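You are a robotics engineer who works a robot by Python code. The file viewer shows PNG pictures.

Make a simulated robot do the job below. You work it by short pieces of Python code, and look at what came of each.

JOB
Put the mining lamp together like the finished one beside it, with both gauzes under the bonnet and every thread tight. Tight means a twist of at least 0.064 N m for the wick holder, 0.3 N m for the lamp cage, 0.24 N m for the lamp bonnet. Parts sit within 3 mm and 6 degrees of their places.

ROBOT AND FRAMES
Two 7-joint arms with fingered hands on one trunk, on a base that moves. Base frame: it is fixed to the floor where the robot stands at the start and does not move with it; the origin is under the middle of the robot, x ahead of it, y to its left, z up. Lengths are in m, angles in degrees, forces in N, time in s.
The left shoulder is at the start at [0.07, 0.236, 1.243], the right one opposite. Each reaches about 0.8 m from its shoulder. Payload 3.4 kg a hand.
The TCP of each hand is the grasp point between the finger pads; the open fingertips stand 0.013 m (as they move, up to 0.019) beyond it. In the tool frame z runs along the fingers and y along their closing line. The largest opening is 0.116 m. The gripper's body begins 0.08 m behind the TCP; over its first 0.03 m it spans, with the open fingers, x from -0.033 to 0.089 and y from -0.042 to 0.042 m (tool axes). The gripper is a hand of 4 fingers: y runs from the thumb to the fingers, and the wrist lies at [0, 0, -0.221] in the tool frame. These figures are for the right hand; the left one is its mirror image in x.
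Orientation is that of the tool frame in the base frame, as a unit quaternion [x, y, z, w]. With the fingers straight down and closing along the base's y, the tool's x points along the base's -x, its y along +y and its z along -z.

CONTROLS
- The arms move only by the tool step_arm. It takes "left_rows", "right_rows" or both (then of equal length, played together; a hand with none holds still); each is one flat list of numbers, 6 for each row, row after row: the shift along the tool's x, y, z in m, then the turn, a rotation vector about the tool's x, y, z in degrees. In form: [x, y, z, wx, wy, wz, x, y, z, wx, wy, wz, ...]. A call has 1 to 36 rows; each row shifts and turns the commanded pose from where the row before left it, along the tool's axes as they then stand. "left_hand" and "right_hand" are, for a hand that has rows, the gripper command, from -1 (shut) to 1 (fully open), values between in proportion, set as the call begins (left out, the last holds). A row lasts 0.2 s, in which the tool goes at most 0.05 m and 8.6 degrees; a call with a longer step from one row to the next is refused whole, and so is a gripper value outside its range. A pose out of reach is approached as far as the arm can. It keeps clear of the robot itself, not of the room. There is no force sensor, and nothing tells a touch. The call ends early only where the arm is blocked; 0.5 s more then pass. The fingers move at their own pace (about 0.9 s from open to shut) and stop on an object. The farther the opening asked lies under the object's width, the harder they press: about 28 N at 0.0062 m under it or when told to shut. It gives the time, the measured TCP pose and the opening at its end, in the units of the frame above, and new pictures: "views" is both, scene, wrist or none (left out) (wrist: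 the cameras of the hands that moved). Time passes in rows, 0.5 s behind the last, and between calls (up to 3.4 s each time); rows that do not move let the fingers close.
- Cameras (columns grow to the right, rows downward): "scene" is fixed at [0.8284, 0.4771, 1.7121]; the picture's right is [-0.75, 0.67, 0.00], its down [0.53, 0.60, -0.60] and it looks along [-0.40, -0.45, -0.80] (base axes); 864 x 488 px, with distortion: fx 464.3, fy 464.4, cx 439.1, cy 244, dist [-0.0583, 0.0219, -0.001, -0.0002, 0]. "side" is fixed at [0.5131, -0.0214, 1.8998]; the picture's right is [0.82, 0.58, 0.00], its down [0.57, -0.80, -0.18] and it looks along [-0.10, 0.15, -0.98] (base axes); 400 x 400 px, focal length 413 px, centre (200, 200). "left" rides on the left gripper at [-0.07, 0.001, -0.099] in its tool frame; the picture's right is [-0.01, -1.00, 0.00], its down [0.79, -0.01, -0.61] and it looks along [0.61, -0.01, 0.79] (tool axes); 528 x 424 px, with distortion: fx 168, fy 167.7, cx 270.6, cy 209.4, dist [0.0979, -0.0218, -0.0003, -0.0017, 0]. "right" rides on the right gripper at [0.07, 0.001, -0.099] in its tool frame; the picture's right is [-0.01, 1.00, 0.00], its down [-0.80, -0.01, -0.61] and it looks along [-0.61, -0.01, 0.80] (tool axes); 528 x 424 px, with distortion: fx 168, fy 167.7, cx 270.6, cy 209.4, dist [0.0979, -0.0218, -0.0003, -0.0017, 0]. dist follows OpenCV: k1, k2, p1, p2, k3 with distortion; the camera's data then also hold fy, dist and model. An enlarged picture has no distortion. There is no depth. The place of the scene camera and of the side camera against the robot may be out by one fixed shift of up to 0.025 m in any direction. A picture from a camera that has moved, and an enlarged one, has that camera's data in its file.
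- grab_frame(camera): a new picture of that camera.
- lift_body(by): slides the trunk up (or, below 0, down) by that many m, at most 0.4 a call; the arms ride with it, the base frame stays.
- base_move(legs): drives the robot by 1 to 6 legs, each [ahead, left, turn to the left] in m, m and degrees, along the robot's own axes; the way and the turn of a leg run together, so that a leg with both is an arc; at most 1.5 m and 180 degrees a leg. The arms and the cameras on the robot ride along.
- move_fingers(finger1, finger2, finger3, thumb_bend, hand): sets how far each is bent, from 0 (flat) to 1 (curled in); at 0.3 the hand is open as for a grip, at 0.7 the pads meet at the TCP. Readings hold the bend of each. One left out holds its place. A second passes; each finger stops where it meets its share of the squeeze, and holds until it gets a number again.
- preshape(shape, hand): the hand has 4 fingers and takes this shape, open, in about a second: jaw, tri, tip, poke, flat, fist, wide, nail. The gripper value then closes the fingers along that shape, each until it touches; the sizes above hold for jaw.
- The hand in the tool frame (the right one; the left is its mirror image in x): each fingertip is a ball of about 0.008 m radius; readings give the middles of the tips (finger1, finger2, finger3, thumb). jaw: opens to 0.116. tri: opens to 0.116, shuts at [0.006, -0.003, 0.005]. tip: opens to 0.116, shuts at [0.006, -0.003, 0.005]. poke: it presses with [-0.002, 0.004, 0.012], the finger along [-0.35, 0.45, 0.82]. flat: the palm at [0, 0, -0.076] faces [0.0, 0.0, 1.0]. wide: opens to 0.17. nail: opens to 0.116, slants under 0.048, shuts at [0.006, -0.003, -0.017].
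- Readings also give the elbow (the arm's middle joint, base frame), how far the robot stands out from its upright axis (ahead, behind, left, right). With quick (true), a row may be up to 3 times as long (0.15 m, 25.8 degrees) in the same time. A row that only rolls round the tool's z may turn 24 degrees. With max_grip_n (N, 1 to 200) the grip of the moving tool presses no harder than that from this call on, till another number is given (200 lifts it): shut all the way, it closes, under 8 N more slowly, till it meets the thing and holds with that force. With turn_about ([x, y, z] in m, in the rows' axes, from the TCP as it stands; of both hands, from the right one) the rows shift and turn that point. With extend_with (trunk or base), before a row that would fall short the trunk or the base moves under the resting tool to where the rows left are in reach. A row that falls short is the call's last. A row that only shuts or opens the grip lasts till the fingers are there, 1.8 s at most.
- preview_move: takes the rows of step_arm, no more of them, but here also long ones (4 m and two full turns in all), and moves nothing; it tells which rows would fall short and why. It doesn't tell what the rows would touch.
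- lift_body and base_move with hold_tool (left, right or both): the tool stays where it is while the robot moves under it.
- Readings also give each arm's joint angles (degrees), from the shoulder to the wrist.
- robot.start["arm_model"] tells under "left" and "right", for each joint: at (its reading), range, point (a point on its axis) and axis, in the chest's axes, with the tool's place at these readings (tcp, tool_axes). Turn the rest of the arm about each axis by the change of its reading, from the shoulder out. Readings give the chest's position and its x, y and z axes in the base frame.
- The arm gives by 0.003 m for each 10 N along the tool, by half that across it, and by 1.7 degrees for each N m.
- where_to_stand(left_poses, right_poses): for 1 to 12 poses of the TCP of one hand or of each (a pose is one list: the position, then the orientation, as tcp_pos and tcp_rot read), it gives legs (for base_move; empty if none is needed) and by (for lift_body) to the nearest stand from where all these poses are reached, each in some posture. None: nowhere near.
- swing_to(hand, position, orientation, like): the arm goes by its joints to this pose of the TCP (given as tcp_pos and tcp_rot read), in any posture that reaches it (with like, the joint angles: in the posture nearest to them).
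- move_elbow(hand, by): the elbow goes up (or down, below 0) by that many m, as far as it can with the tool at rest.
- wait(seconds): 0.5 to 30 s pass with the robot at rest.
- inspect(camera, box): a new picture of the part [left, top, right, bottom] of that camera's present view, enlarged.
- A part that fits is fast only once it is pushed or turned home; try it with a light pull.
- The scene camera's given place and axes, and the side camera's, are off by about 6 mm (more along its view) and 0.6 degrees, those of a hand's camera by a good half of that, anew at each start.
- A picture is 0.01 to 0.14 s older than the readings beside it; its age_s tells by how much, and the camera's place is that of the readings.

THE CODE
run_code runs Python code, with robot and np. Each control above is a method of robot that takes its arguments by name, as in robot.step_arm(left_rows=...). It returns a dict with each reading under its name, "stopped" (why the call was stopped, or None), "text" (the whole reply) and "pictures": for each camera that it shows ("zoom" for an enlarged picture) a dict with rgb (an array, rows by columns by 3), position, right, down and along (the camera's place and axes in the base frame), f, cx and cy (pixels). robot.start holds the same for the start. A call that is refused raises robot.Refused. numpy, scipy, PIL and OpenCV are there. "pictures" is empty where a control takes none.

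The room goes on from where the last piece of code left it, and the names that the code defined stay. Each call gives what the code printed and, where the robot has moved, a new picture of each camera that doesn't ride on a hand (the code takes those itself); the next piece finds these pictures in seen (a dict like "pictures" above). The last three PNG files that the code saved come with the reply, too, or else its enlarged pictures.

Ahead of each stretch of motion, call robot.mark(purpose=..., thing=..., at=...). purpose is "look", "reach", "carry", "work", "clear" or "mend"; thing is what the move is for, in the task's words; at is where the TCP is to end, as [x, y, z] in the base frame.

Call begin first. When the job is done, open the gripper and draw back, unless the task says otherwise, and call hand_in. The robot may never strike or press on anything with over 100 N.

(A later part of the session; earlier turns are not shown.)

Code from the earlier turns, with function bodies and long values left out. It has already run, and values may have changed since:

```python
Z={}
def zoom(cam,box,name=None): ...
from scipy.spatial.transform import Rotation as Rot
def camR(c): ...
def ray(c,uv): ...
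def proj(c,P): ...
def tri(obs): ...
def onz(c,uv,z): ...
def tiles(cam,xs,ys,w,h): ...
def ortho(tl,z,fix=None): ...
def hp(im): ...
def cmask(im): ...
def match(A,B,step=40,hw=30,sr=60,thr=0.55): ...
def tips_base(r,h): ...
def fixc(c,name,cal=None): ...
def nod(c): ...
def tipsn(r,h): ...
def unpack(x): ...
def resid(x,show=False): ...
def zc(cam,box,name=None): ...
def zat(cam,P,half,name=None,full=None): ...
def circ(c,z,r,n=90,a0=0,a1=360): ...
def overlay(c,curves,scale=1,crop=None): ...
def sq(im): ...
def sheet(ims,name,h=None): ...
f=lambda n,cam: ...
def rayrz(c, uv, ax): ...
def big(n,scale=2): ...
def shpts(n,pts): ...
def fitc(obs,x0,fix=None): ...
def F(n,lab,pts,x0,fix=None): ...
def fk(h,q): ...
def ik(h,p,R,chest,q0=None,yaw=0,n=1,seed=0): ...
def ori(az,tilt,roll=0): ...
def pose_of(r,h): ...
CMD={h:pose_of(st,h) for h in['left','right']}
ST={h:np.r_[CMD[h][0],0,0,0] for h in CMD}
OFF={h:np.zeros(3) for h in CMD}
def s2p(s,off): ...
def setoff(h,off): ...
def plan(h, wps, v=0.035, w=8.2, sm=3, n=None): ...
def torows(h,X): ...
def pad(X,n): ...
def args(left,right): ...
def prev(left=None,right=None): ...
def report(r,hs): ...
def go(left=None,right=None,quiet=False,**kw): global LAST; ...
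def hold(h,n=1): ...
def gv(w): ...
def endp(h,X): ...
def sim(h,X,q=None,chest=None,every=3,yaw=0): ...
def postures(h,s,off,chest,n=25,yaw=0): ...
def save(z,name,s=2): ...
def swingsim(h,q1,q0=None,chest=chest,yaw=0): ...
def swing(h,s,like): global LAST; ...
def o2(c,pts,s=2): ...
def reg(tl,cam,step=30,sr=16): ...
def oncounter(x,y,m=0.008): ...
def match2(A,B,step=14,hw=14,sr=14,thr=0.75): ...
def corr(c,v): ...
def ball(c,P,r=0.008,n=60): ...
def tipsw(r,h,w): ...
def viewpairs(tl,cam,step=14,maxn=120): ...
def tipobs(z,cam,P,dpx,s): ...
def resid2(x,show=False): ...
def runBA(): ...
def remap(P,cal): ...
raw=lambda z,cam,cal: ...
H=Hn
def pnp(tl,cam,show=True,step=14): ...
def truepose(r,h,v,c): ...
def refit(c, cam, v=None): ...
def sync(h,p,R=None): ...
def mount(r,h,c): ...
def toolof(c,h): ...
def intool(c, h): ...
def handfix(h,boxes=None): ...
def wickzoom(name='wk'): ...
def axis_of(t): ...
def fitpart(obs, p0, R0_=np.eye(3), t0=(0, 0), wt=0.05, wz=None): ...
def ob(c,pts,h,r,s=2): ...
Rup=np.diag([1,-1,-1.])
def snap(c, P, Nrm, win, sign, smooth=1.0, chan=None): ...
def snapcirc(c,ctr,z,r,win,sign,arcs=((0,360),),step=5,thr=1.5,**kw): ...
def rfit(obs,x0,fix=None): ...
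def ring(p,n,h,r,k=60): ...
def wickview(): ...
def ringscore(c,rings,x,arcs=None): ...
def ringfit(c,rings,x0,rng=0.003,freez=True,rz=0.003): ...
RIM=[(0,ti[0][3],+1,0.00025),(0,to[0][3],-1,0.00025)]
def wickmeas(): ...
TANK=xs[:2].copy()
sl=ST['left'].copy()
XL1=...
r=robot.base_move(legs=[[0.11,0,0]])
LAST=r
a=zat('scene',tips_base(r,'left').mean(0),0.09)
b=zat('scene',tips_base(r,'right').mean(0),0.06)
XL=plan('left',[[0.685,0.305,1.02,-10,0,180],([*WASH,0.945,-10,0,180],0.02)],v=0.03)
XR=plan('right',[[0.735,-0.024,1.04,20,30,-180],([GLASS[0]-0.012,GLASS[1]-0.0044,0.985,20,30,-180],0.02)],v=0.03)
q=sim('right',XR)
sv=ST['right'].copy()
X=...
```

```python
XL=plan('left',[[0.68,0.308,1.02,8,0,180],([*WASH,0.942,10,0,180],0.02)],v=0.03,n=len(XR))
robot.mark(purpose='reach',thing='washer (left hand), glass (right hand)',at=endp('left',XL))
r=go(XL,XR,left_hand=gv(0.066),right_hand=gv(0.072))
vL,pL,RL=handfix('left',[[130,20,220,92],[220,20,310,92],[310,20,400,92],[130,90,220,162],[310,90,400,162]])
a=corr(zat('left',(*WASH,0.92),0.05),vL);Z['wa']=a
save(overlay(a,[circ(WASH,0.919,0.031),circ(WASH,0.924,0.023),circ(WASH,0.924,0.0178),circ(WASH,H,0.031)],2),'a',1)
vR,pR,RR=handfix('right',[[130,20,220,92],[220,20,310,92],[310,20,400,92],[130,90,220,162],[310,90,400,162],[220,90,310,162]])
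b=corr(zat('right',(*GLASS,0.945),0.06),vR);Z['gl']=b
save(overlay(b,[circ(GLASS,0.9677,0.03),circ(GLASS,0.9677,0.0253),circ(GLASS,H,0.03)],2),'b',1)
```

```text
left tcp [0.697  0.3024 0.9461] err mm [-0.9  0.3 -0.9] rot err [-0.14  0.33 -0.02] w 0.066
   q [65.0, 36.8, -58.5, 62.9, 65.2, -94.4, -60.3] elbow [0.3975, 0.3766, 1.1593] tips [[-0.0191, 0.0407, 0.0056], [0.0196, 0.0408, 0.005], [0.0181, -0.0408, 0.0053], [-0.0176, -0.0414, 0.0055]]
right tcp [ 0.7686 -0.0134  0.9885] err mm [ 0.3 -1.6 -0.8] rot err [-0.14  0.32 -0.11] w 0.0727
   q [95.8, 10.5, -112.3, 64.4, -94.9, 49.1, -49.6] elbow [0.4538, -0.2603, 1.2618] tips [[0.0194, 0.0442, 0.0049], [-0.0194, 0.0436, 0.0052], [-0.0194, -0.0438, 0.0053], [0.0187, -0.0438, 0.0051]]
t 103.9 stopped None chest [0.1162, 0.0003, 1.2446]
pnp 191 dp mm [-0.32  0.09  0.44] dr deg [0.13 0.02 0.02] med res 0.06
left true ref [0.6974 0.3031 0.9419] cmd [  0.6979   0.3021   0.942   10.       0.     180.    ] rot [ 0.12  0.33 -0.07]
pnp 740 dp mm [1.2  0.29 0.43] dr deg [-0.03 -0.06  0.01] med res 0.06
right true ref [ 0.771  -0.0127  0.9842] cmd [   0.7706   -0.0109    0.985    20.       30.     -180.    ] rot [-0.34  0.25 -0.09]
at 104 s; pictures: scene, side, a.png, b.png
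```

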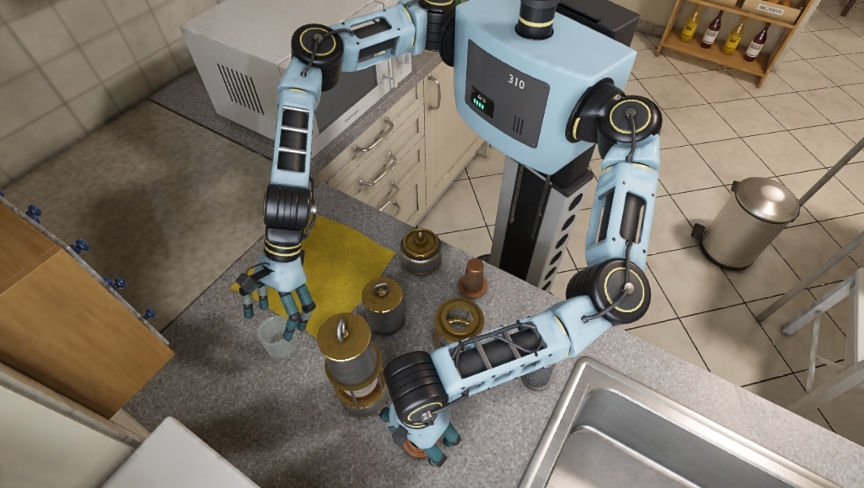

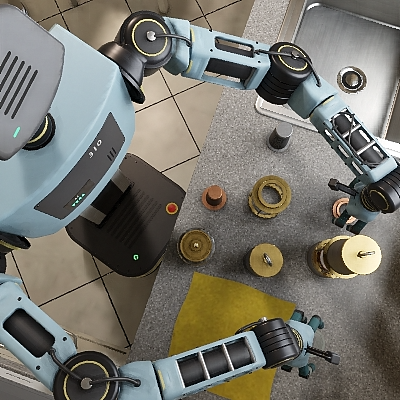

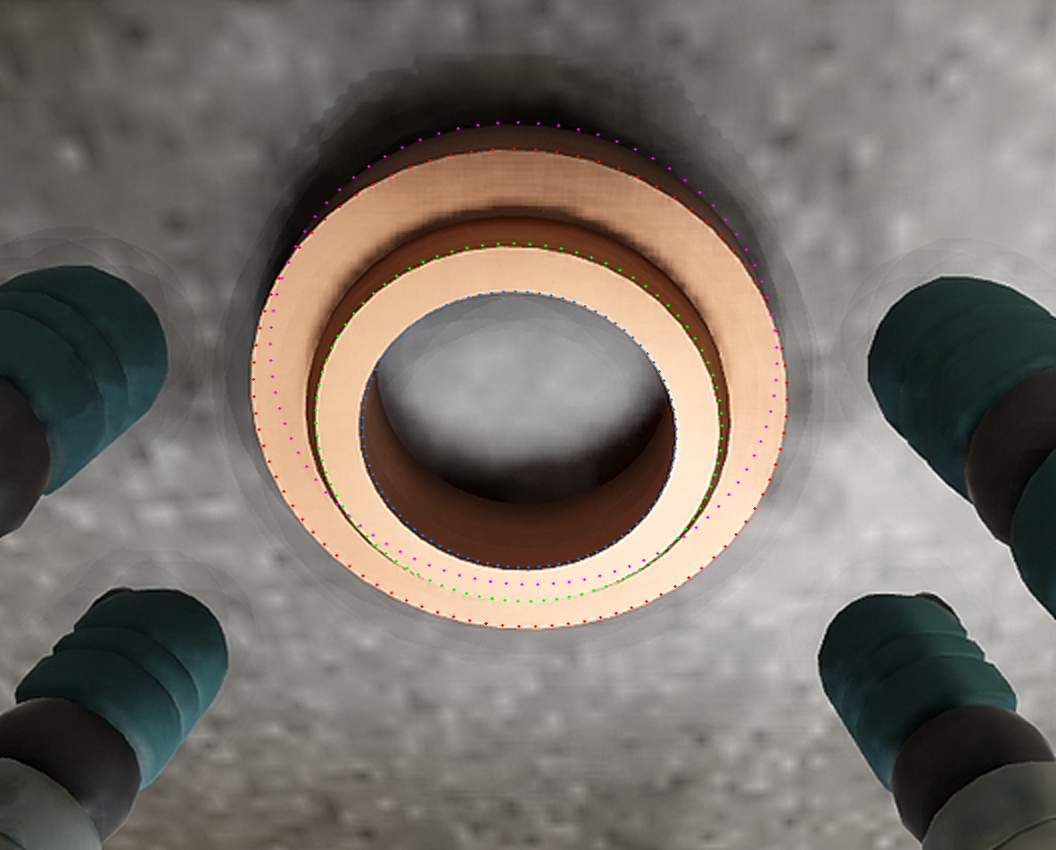

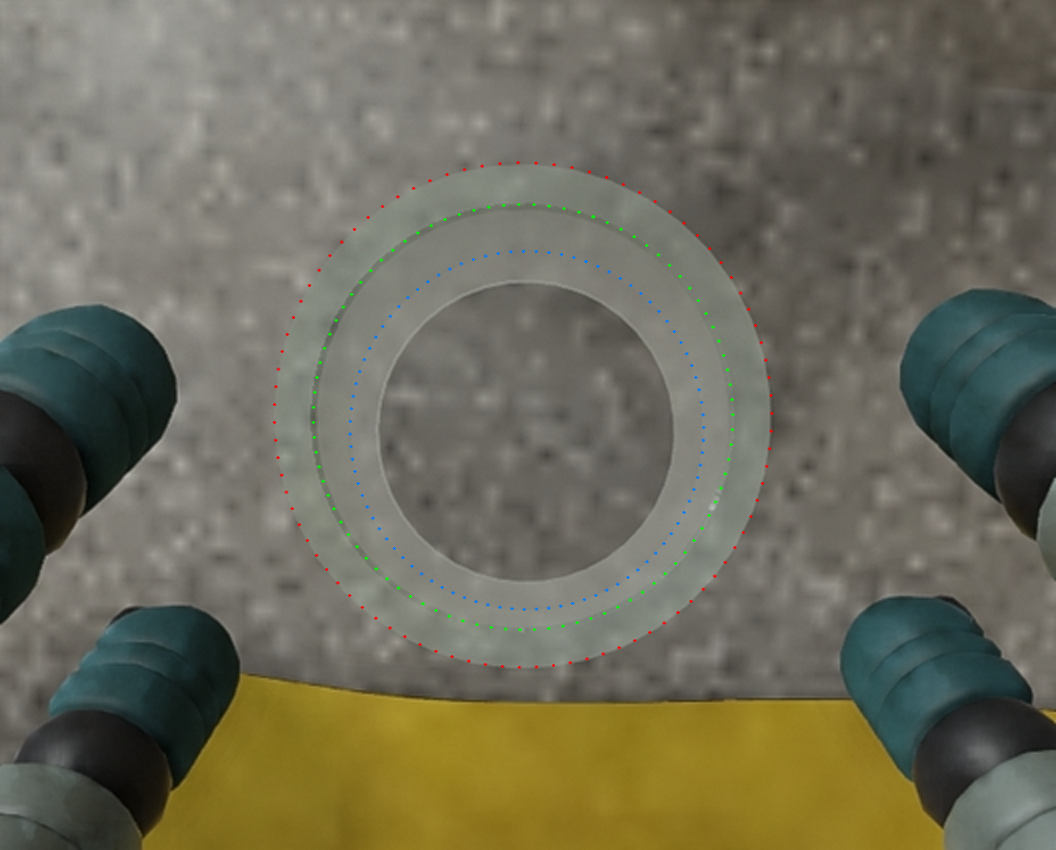

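```python
def syncref(h,ref):
    ST[h][:3]=ref;CMD[h]=s2p(ST[h],OFF[h])
syncref('left',pL+RL@OFF['left']);syncref('right',pR+RR@OFF['right'])
XL=plan('left',[[*WASH,0.9185,10,0,180]],v=0.007,sm=2)
XR=plan('right',[[*GLASS,0.9456,20,30,-180]],v=0.012,sm=2)
robot.mark(purpose='reach',thing='washer (left hand), glass (right hand)',at=endp('left',XL))
r=go(XL,XR)
BOX=[[130,20,220,92],[220,20,310,92],[310,20,400,92],[130,90,220,162],[310,90,400,162]]
vL,pL,RL=handfix('left',BOX);vR,pR,RR=handfix('right',BOX)
a=corr(zat('left',(*WASH,0.92),0.05),vL);b=corr(zat('right',(*GLASS,0.945),0.06),vR)
sheet([overlay(a,[circ(WASH,0.919,0.031),circ(WASH,0.924,0.023),circ(WASH,0.924,0.0178)],1.6),overlay(b,[circ(GLASS,0.9677,0.03),circ(GLASS,0.9677,0.0253),circ(GLASS,H,0.03)],1.6)],'a')
print(WASH,GLASS)
```

```text
left tcp [0.6986 0.3026 0.9231] err mm [ 0.7  0.5 -0.4] rot err [-0.14  0.33 -0.02] w 0.066
   q [63.2, 35.8, -59.0, 61.0, 64.3, -91.6, -61.0] elbow [0.3998, 0.3765, 1.1527] tips [[-0.0191, 0.0407, 0.0056], [0.0196, 0.0408, 0.005], [0.0181, -0.0408, 0.0053], [-0.0176, -0.0414, 0.0055]]
right tcp [ 0.781  -0.007   0.9502] err mm [0.7 0.4 0.3] rot err [-0.14  0.32 -0.11] w 0.0727
   q [90.1, 6.0, -112.6, 55.3, -95.0, 46.1, -53.1] elbow [0.4553, -0.2411, 1.2346] tips [[0.0194, 0.0442, 0.0049], [-0.0194, 0.0436, 0.0052], [-0.0194, -0.0438, 0.0053], [0.0187, -0.0438, 0.0051]]
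t 105.4 stopped None chest [0.116, 0.0003, 1.2446]
pnp 101 dp mm [-1.1  -0.81 -0.81] dr deg [ 0.    0.03 -0.04] med res 0.06
left true ref [0.6977 0.3024 0.9187] cmd [  0.6979   0.3021   0.9185  10.       0.     180.    ] rot [ 0.13  0.34 -0.13]
pnp 327 dp mm [0.12 0.66 0.43] dr deg [ 0.07 -0.01 -0.08] med res 0.06
right true ref [ 0.7826 -0.0071  0.946 ] cmd [   0.7826   -0.0065    0.9456   20.       30.     -180.    ] rot [-0.31  0.27 -0.06]
[0.6979 0.3021] [ 0.7826 -0.0065]
at 105 s; pictures: scene, side, a.png
```

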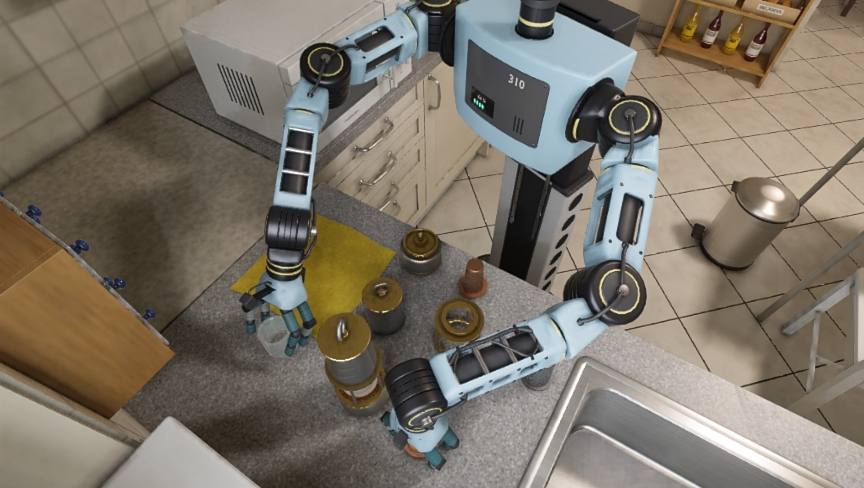

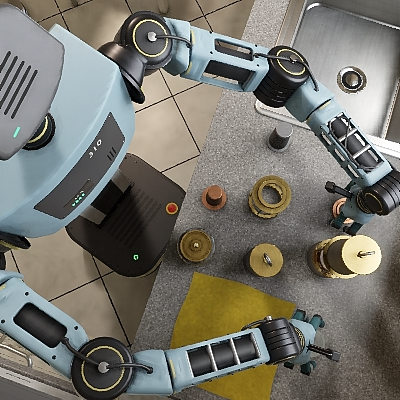

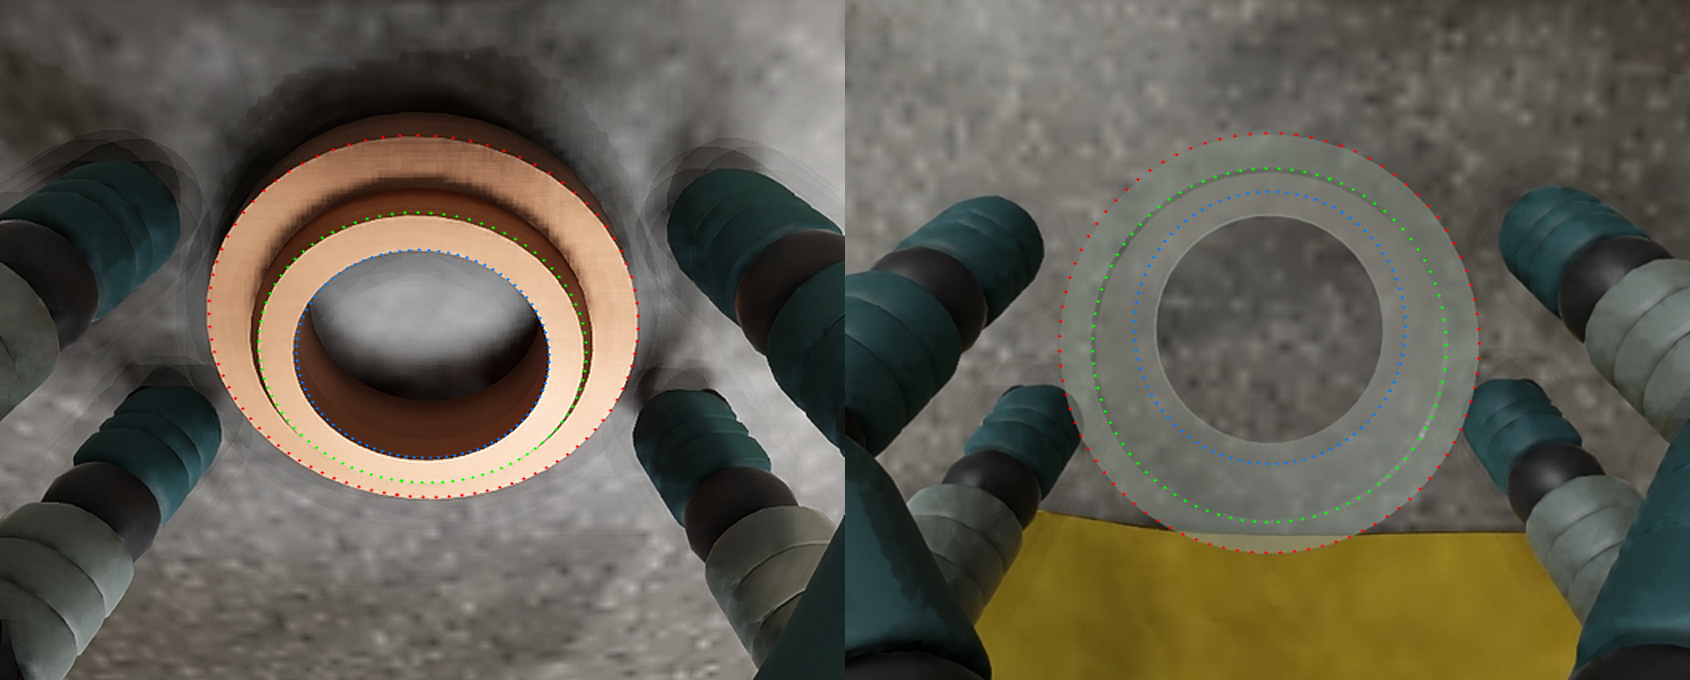

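```python
XL=hold('left',3);XL[:,2]-=0.0007
r=go(XL,hold('right',3),left_hand=-1,right_hand=-1,max_grip_n=12)
XL=plan('left',[ST['left']+[0,0,0.02,0,0,0]],v=0.008,sm=2);XR=plan('right',[ST['right']+[0,0,0.02,0,0,0]],v=0.008,sm=2)
robot.mark(purpose='carry',thing='washer (left hand), glass (right hand)',at=endp('left',XL))
r=go(XL,XR)
WBOX=[190,140,340,260]
a=zoom('left',WBOX);Z['wa2']=a;b=zoom('right',[185,130,355,290]);Z['gl2']=b
save(a,'a');save(b,'b')
```

```text
left tcp [0.6972 0.3028 0.9233] err mm [-0.7  0.7  0.5] rot err [-0.13  0.22 -0.02] w 0.0466
   q [63.1, 35.7, -59.0, 61.0, 64.3, -91.5, -61.0] elbow [0.398, 0.3758, 1.1526] tips [[-0.0185, 0.0317, 0.0042], [0.0187, 0.0309, 0.0034], [0.0191, -0.031, 0.0039], [-0.0188, -0.0295, 0.0042]]
right tcp [ 0.7819 -0.0081  0.9496] err mm [ 1.6 -0.7 -0.3] rot err [-0.19  0.43  0.01] w 0.0466
   q [90.0, 6.0, -112.6, 55.1, -94.9, 46.1, -53.3] elbow [0.4553, -0.2411, 1.2346] tips [[0.0191, 0.031, 0.0042], [-0.0191, 0.0328, 0.0048], [-0.0185, -0.0307, 0.0039], [0.0193, -0.0304, 0.0038]]
t 107.2 stopped None chest [0.1157, 0.0002, 1.2446]
left tcp [0.6975 0.3024 0.9427] err mm [-0.4  0.3 -0.1] rot err [-0.14  0.33 -0.02] w 0.0463
   q [64.4, 36.6, -58.2, 62.8, 64.8, -94.1, -60.3] elbow [0.399, 0.3774, 1.1571] tips [[-0.0185, 0.0317, 0.0042], [0.0187, 0.0309, 0.0034], [0.0191, -0.031, 0.0039], [-0.0188, -0.0295, 0.0042]]
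right tcp [ 0.7809 -0.0083  0.9697] err mm [ 0.6 -0.9 -0.2] rot err [-0.17  0.32  0.  ] w 0.0466
   q [92.3, 7.2, -111.8, 57.5, -94.4, 47.9, -53.0] elbow [0.4597, -0.2407, 1.245] tips [[0.0191, 0.031, 0.0042], [-0.0195, 0.0315, 0.0039], [-0.0185, -0.0307, 0.0039], [0.0188, -0.0306, 0.0031]]
t 108.5 stopped None chest [0.1166, 0.0006, 1.2446]
at 109 s; pictures: scene, side, a.png, b.png
```

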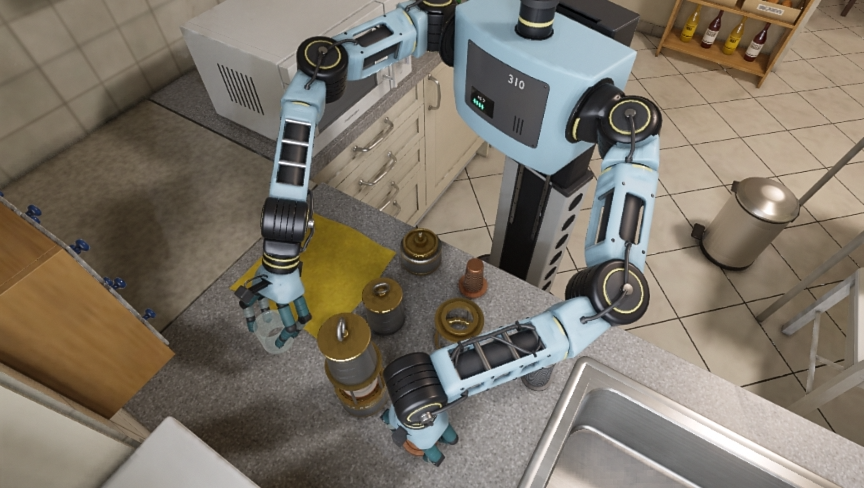

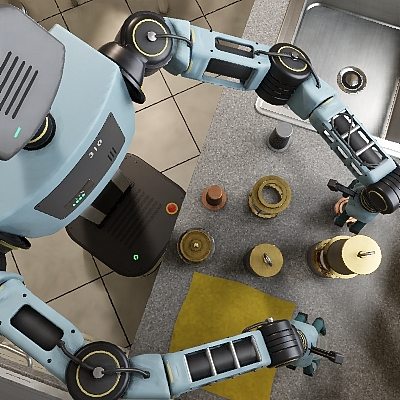

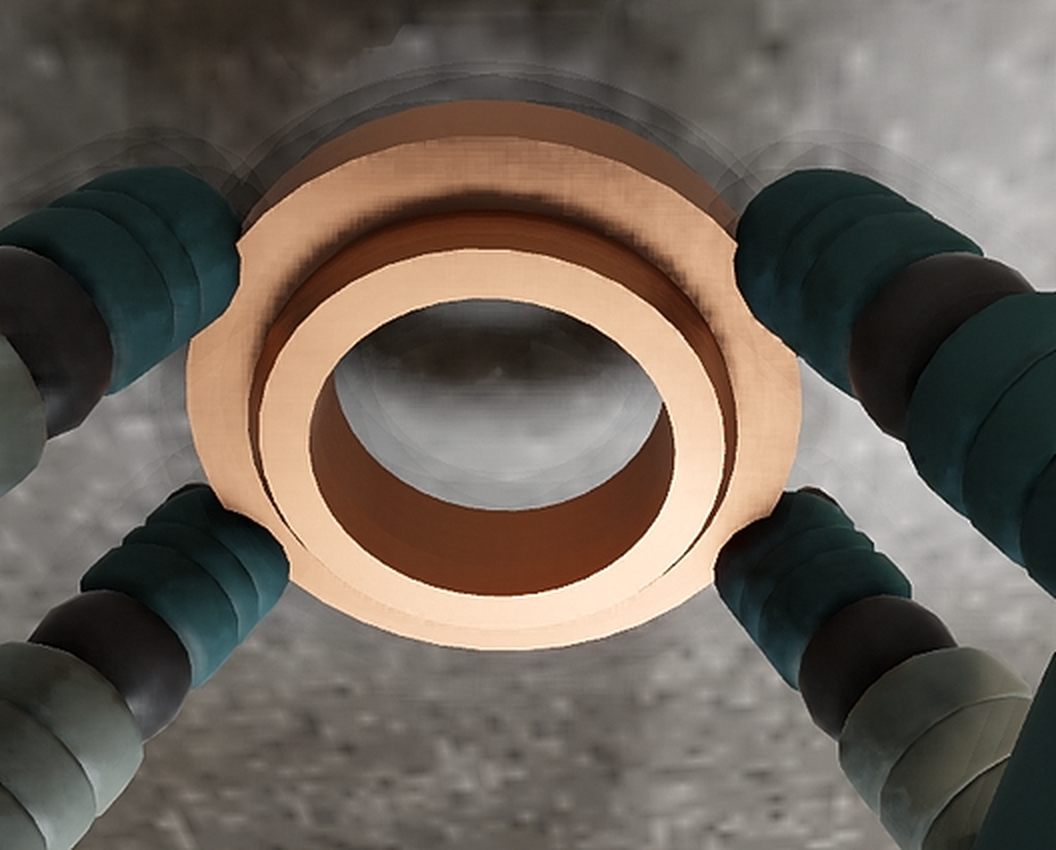

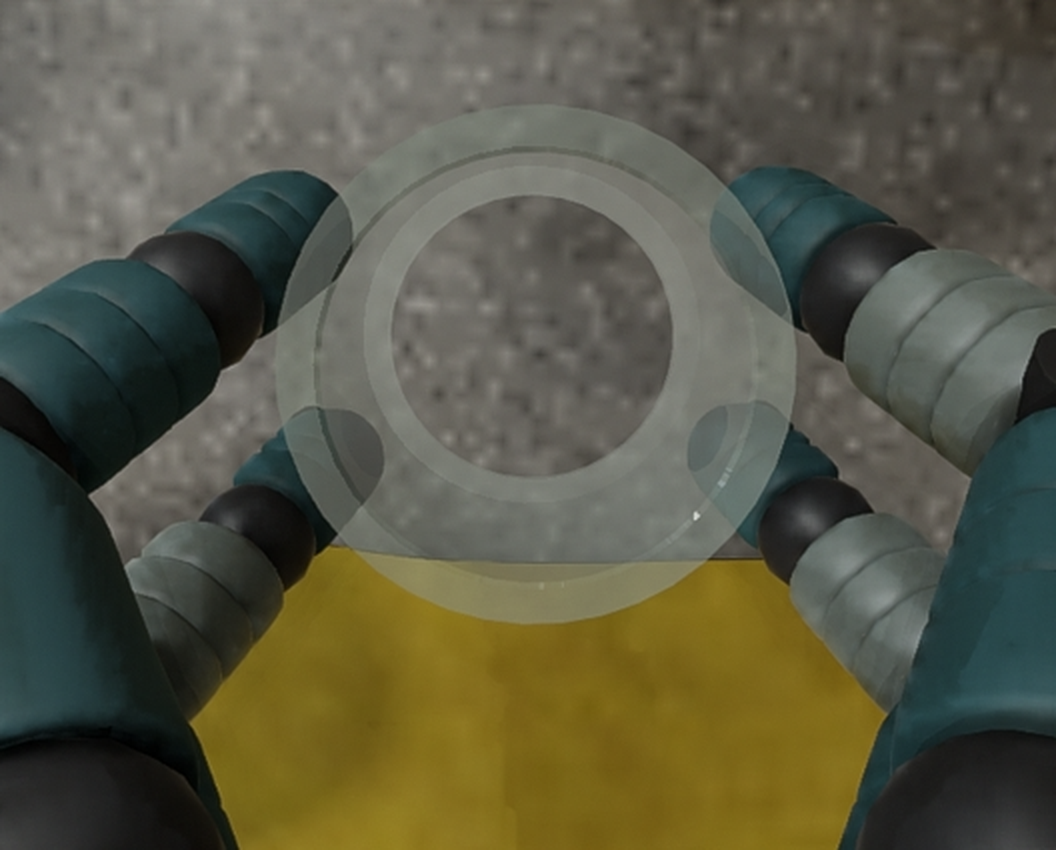

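```python
c=intool(Z['wa2'],'left')
obs=ob(c,[(187,380),(801,400),(490,137),(500,650),(330,180),(660,186)],0.0094,0.0311)+ob(c,[(260,420),(724,425),(490,249)],0.0148,0.0229)+ob(c,[(309,440),(675,445),(490,298),(495,596)],0.0148,0.0178)+ob(c,[(500,510),(380,462),(610,478)],0,0.0178)+ob(c,[(495,100),(350,136),(650,143)],0,0.0311)
WAp,WAn,e=fitpart(obs,np.array([0,0,0.014]),Rup,wt=0.02);print(WAp,np.degrees(WAn[:2]),e)
c=intool(Z['gl2'],'right');Rg=ori(20,30,-180).T
obs=ob(c,[(276,360),(796,360),(535,104),(535,624)],0.0581,0.03)+ob(c,[(315,360),(535,147)],0.0581,0.0253)+ob(c,[(391,335),(673,335),(532,195),(532,477)],0,0.0253)
GLp,GLn,e=fitpart(obs,np.array([0,0,0.005])-0.036*Rg[:,2],Rg,wt=0.02);print(GLp,np.array([0,0,0.005])-0.036*Rg[:,2],np.degrees((Rg.T@GLn)[:2]),e)
b=zat('side',(*TANK,0.975),0.05,'tk_d');xs,_=ringfit(b,RIM,[*TANK,0.972],rng=0.003,freez=False);print(xs);TANK=xs[:2].copy()
setoff('left',WAp);setoff('right',GLp)
XL=plan('left',[[0.66,0.31,1.04,10,0,180],[0.55,0.20,1.05,-5,0,180],[0.462,0.032,1.045,-25,0,180],([*TANK,1.012,-25,0,180],0.015)],v=0.035)
XR=plan('right',[[0.765,-0.03,1.02,24,30,-180],[0.62,-0.16,1.04,45,30,-180]],v=0.025)
prev(XL,XR);sim('left',XL);sim('right',XR)
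```

```text
[0.0015 0.0006 0.0145] [-0.2013 -0.1189] 0.52593108888075
[-0.0171 -0.      0.0364] [-0.018   0.      0.0362] [-1.4912 -1.0074] 0.19824021693125568
[0.454  0.0185 0.972 ]
18 rows: every row is in reach
left fingertips at the last pose, as now bent (base frame): [[0.422, 0.0, 1.023], [0.457, -0.016, 1.023], [0.483, 0.04, 1.023], [0.448, 0.055, 1.023]]
right fingertips at the last pose, as now bent (base frame): [[0.654, -0.172, 1.086], [0.63, -0.195, 1.067], [0.586, -0.151, 1.067], [0.61, -0.128, 1.086]]
0 0.0 [ 65.  37. -58.  64.  65. -95. -60.] elb [0.4   0.383 1.16 ] wr [0.694 0.303 1.175]
3 0.0 [  68.   45.  -54.   79.   70. -106.  -54.] elb [0.386 0.412 1.182] wr [0.661 0.304 1.256]
6 0.0 [  65.   49.  -52.  100.   77. -111.  -45.] elb [0.371 0.426 1.179] wr [0.597 0.249 1.281]
9 0.0 [  64.   44.  -53.  115.   80. -114.  -35.] elb [0.383 0.409 1.168] wr [0.533 0.17  1.285]
12 0.0 [  66.   30.  -60.  119.   80. -115.  -27.] elb [0.419 0.35  1.159] wr [0.485 0.079 1.282]
15 0.0 [  66.   21.  -66.  119.   77. -113.  -24.] elb [0.432 0.308 1.149] wr [0.456 0.025 1.261]
17 0.0 [  65.   20.  -68.  118.   75. -112.  -24.] elb [0.43  0.305 1.144] wr [0.453 0.02  1.248]
0 0.0 [  93.    8. -112.   59.  -94.   48.  -53.] elb [ 0.459 -0.248  1.248] wr [ 0.675 -0.048  1.169]
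3 0.0 [ 100.   15. -109.   69.  -92.   53.  -56.] elb [ 0.452 -0.282  1.283] wr [ 0.664 -0.069  1.23 ]
6 0.0 [ 105.   29. -109.   87.  -91.   53.  -59.] elb [ 0.429 -0.346  1.302] wr [ 0.628 -0.119  1.257]
9 0.0 [ 108.   45. -109.  103.  -90.   53.  -68.] elb [ 0.388 -0.412  1.302] wr [ 0.583 -0.181  1.264]
12 0.0 [ 110.   60. -109.  115.  -86.   55.  -79.] elb [ 0.339 -0.458  1.293] wr [ 0.544 -0.234  1.271]
13 0.0 [ 111.   61. -109.  116.  -86.   56.  -81.] elb [ 0.332 -0.463  1.291] wr [ 0.539 -0.241  1.272]
at 109 s; pictures: scene, side, 309_zoom.png
```

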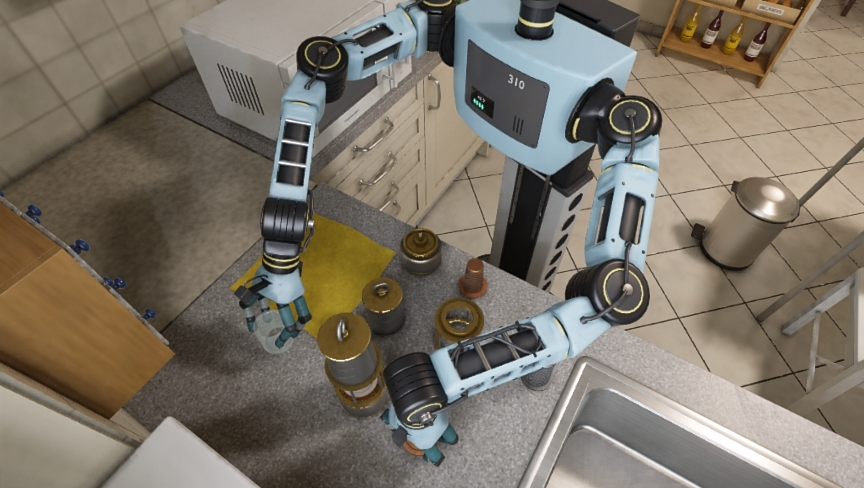

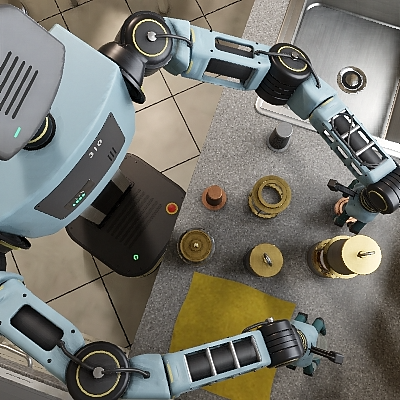

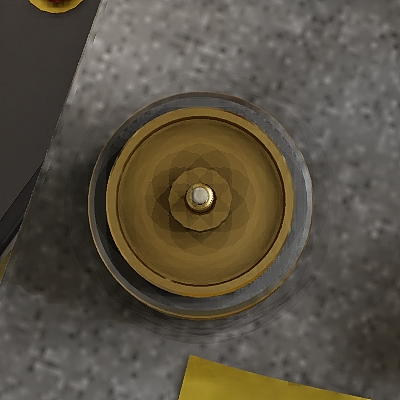

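```python
robot.mark(purpose='carry',thing='washer (left hand), glass (right hand)',at=[0.6975,0.3024,1.043])
z0=np.array(LAST['chest position'])
r=robot.lift_body(by=0.10);LAST=r;print(r['stopped'],r['chest position'])
for h in('left','right'):
    syncref(h,ST[h][:3]+np.array(r['chest position'])-z0)
report(r,['left','right'])
XL=plan('left',[[0.66,0.305,1.045,10,0,180],[0.55,0.20,1.05,-5,0,180],[0.462,0.032,1.045,-25,0,180],([*TANK,1.012,-25,0,180],0.015)],v=0.035)
XR=plan('right',[[0.63,-0.12,1.04,45,30,-180]],v=0.02)
prev(XL,XR);sim('left',XL);sim('right',XR)
```

```text
None [0.1173, 0.0009, 1.341]
left tcp [0.697  0.3027 1.0426] err mm [-1.6  0.3  3.4] rot err [-0.03  0.34  0.1 ] w 0.0463
   q [65.6, 37.1, -60.2, 63.0, 66.4, -93.7, -59.8] elbow [0.3998, 0.3823, 1.2574] tips [[-0.0185, 0.0317, 0.0042], [0.0187, 0.0309, 0.0034], [0.0191, -0.031, 0.0039], [-0.0188, -0.0295, 0.0042]]
right tcp [ 0.7816 -0.0076  1.0693] err mm [ 0.6 -0.5  3. ] rot err [-0.17  0.32  0.  ] w 0.0466
   q [93.3, 7.0, -113.2, 57.7, -92.8, 47.4, -52.9] elbow [0.4566, -0.2439, 1.3452] tips [[0.0191, 0.031, 0.0042], [-0.0195, 0.0315, 0.0039], [-0.0185, -0.0307, 0.0039], [0.0188, -0.0306, 0.0031]]
t 110.6 stopped None chest [0.1173, 0.0009, 1.341]
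16 rows: every row is in reach
left fingertips at the last pose, as now bent (base frame): [[0.421, 0.0, 1.026], [0.455, -0.016, 1.026], [0.482, 0.04, 1.026], [0.447, 0.056, 1.026]]
right fingertips at the last pose, as now bent (base frame): [[0.663, -0.133, 1.09], [0.639, -0.156, 1.071], [0.596, -0.112, 1.071], [0.619, -0.089, 1.09]]
0 0.0 [ 64.  39. -60.  66.  67. -94. -59.] elb [0.396 0.39  1.256] wr [0.689 0.303 1.266]
3 0.0 [ 59.  49. -59.  93.  71. -98. -48.] elb [0.361 0.428 1.252] wr [0.618 0.267 1.283]
6 0.0 [  56.   49.  -61.  112.   71. -100.  -40.] elb [0.356 0.427 1.242] wr [0.549 0.194 1.285]
9 0.0 [  56.   38.  -66.  118.   68. -103.  -34.] elb [0.385 0.383 1.223] wr [0.499 0.107 1.283]
12 0.0 [  57.   25.  -73.  117.   64. -105.  -30.] elb [0.407 0.327 1.207] wr [0.461 0.034 1.272]
15 0.0 [  55.   23.  -76.  115.   60. -102.  -30.] elb [0.404 0.316 1.196] wr [0.453 0.02  1.248]
0 0.0 [  93.    8. -114.   60.  -94.   46.  -52.] elb [ 0.459 -0.25   1.346] wr [ 0.672 -0.05   1.259]
3 0.0 [  98.   21. -116.   79.  -97.   44.  -52.] elb [ 0.448 -0.31   1.365] wr [ 0.637 -0.093  1.262]
6 0.0 [ 101.   33. -118.   95.  -99.   41.  -57.] elb [ 0.425 -0.365  1.376] wr [ 0.598 -0.14   1.266]
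9 0.0 [ 104.   46. -120.  108.  -99.   40.  -66.] elb [ 0.391 -0.414  1.379] wr [ 0.561 -0.186  1.27 ]
11 0.0 [ 105.   50. -121.  111.  -98.   40.  -70.] elb [ 0.377 -0.428  1.379] wr [ 0.549 -0.201  1.272]
at 111 s; pictures: scene, side
```

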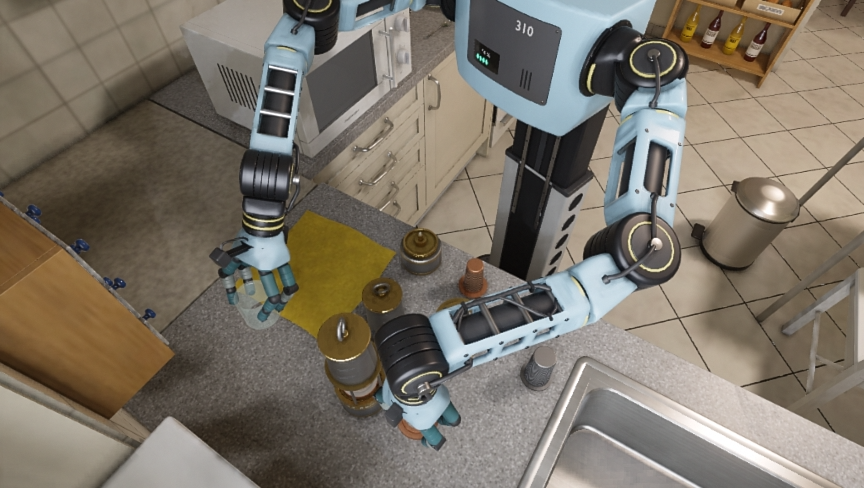

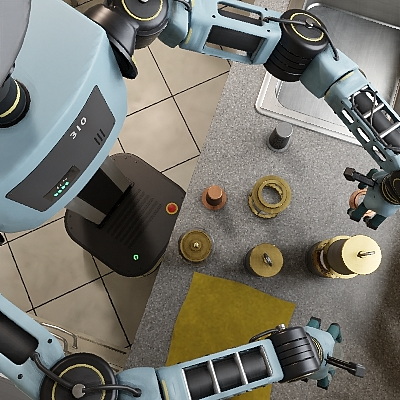

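```python
syncref('left',ST['left'][:3]+[-0.001,0.0003,0.0034]);syncref('right',ST['right'][:3]+[0,0,0.0032])
XL=plan('left',[[0.66,0.305,1.045,10,0,180],[0.55,0.20,1.05,-5,0,180],[0.462,0.032,1.045,-25,0,180],([*TANK,1.012,-25,0,180],0.015)],v=0.035)
XR=plan('right',[[0.63,-0.12,1.04,45,30,-180]],v=0.02,n=len(XL))
robot.mark(purpose='carry',thing='washer (left hand), glass (right hand)',at=endp('left',XL))
r=go(XL,XR)
def washview():
    c=fixc(zoom('left',[190,110,340,260]),'left');p_,R_=toolof(c,'left');b=p_+R_@WAp;n=R_@WAn
    save(overlay(c,[circ(TANK,0.972,0.0356),circ(TANK,0.9816,0.0121,30),circ(TANK,1.0007,0.002,10),ring(b,n,0.0094,0.0311),ring(b,n,0.0148,0.0178)],2.5),'a',1)
    z=zat('scene',(*TANK,0.985),0.045);save(overlay(z,[circ(TANK,0.972,0.0356),ring(b,n,0,0.0311),ring(b,n,0.0094,0.0311)],2),'b',1)
    print('washer bottom',b,np.degrees(n[:2]));return c,b,z
c,b,zs=washview()
```

```text
left tcp [0.4523 0.0214 1.0264] err mm [-0.7  1.7 -0.1] rot err [0.05 0.22 0.29] w 0.0459
   q [59.7, 24.2, -80.3, 115.9, 63.6, -98.5, -27.3] elbow [0.4141, 0.3237, 1.2147] tips [[-0.0185, 0.0317, 0.0042], [0.0187, 0.0309, 0.0034], [0.0191, -0.031, 0.0039], [-0.018, -0.0305, 0.0042]]
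right tcp [ 0.6269 -0.1232  1.0805] err mm [-0.7 -0.8  0.5] rot err [-0.01 -0.    0.05] w 0.0467
   q [103.8, 50.2, -119.0, 111.7, -99.1, 40.9, -69.8] elbow [0.3753, -0.4289, 1.377] tips [[0.0191, 0.031, 0.0042], [-0.0195, 0.0315, 0.0039], [-0.0185, -0.0307, 0.0039], [0.0188, -0.0306, 0.0031]]
t 115.1 stopped None chest [0.1151, -0.0003, 1.3438]
washer bottom [0.4547 0.0188 1.014 ] [0.0039 0.1791]
at 115 s; pictures: scene, side, a.png, b.png
```

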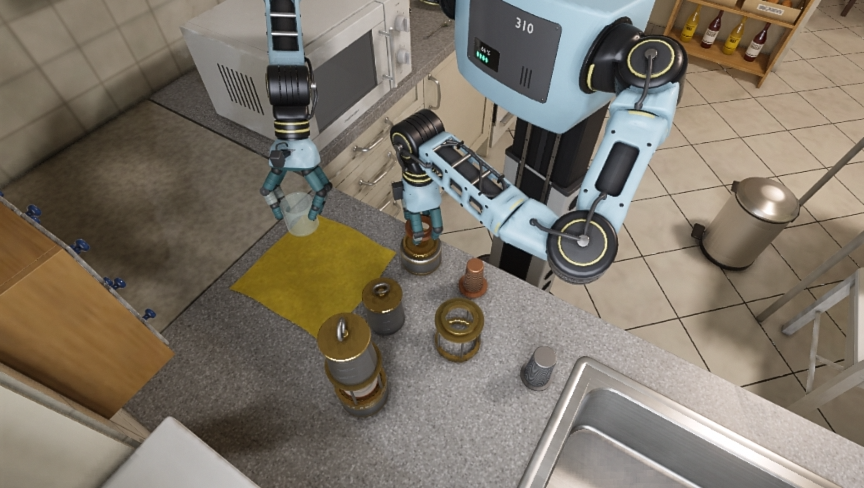

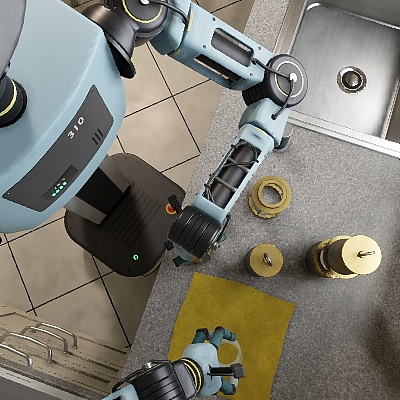

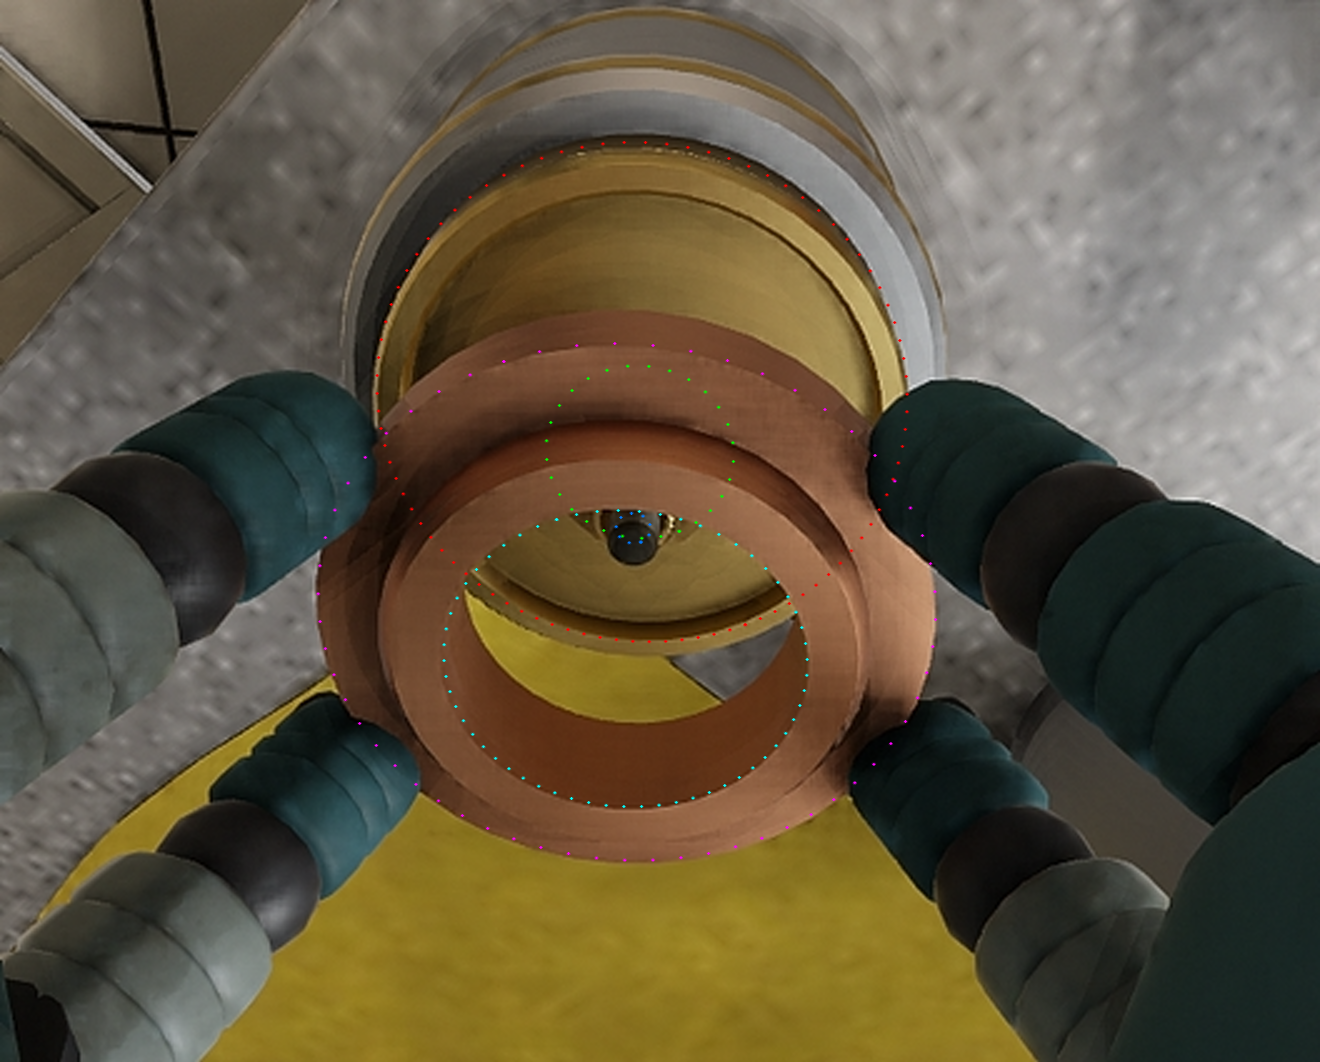

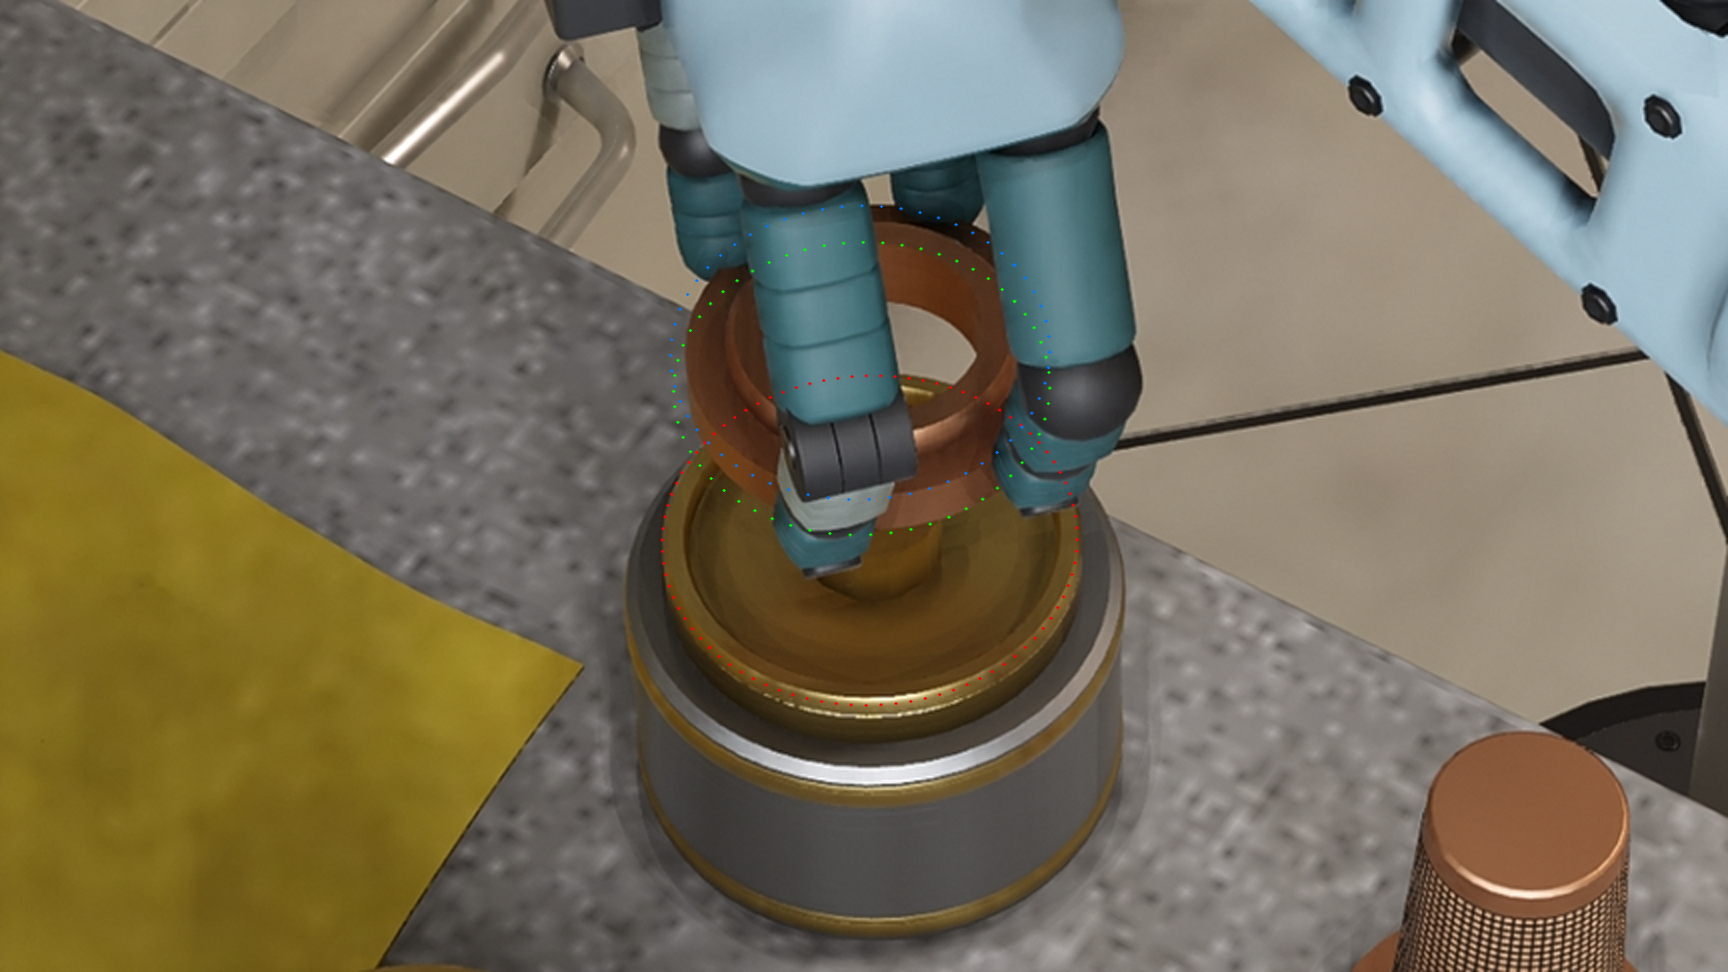

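```python
x,s=ringfit(c,RIM,[*TANK,0.972]);print(x,s,(b-x)*1e3)
BOXL=[[130,20,220,92],[220,20,310,92],[310,20,400,92],[310,90,400,162],[130,90,220,162]]
vL,pL,RL=handfix('left',BOXL);print('vs tank',(pL+RL@WAp)[:2]-TANK)
```

```text
[0.4561 0.0176 0.9721] 36.97635269165039 [-1.4896  1.2291 41.8215]
pnp 169 dp mm [-1.56  0.59 -0.63] dr deg [0.06 0.   0.  ] med res 0.06
left true ref [0.4531 0.0195 1.0133] cmd [  0.454    0.0185   1.012  -25.       0.     180.    ] rot [0.08 0.14 0.14]
vs tank [-0.001  0.001]
at 115 s; pictures: 321_zoom.png, 322_zoom.png, 323_zoom.png
```

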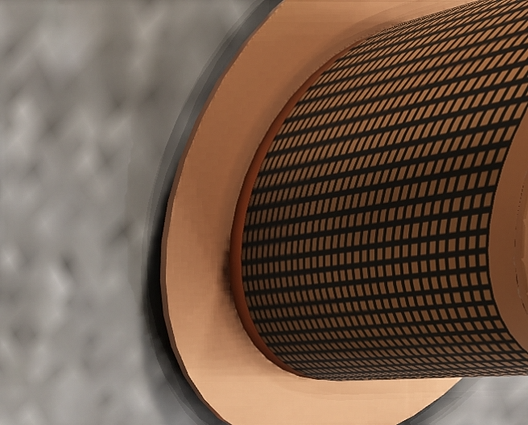

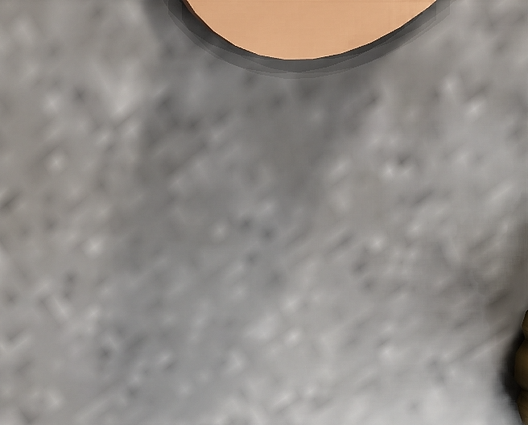

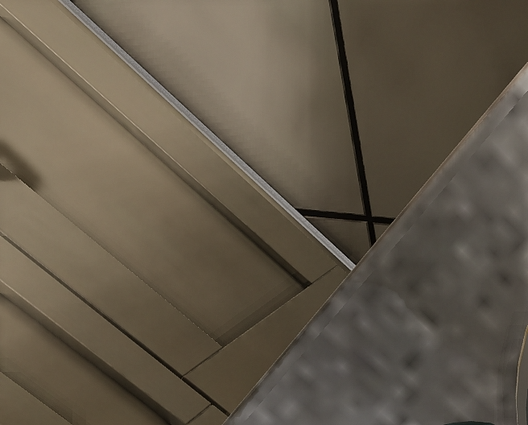

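```python
syncref('left',np.r_[TANK+[-0.0012,0.0011],1.0135])
X=plan('left',[[*TANK,1.003,-25,0,180],[*TANK,0.9755,-25,0,180]],v=0.009,sm=2)
robot.mark(purpose='carry',thing='washer',at=endp('left',X))
r=go(X);c,b,zs=washview()
vL,pL,RL=handfix('left',BOXL);print('vs tank',(pL+RL@WAp)[:2]-TANK)
c,b,zs=washview()
```

```text
left tcp [0.4526 0.0197 0.989 ] err mm [-0.4 -0.  -1. ] rot err [ 0.16  0.2  -0.29] w 0.0459
   q [56.8, 23.8, -83.8, 112.4, 59.1, -94.1, -29.4] elbow [0.3989, 0.3185, 1.2018] tips [[-0.0185, 0.0317, 0.0042], [0.0187, 0.0309, 0.0034], [0.0191, -0.031, 0.0039], [-0.018, -0.0305, 0.0042]]
t 116.9 stopped None chest [0.1151, -0.0005, 1.3438]
washer bottom [0.4542 0.0173 0.9736] [0.0022 0.0562]
pnp 122 dp mm [-1.38  0.01  0.78] dr deg [ 0.01  0.05 -0.03] med res 0.06
left true ref [0.4527 0.0173 0.9743] cmd [  0.454    0.0185   0.9755 -25.       0.     180.    ] rot [ 0.15  0.18 -0.35]
vs tank [-0.0013 -0.0012]
washer bottom [0.4542 0.0173 0.9736] [0.0022 0.0562]
at 117 s; pictures: scene, side, a.png, b.png
```

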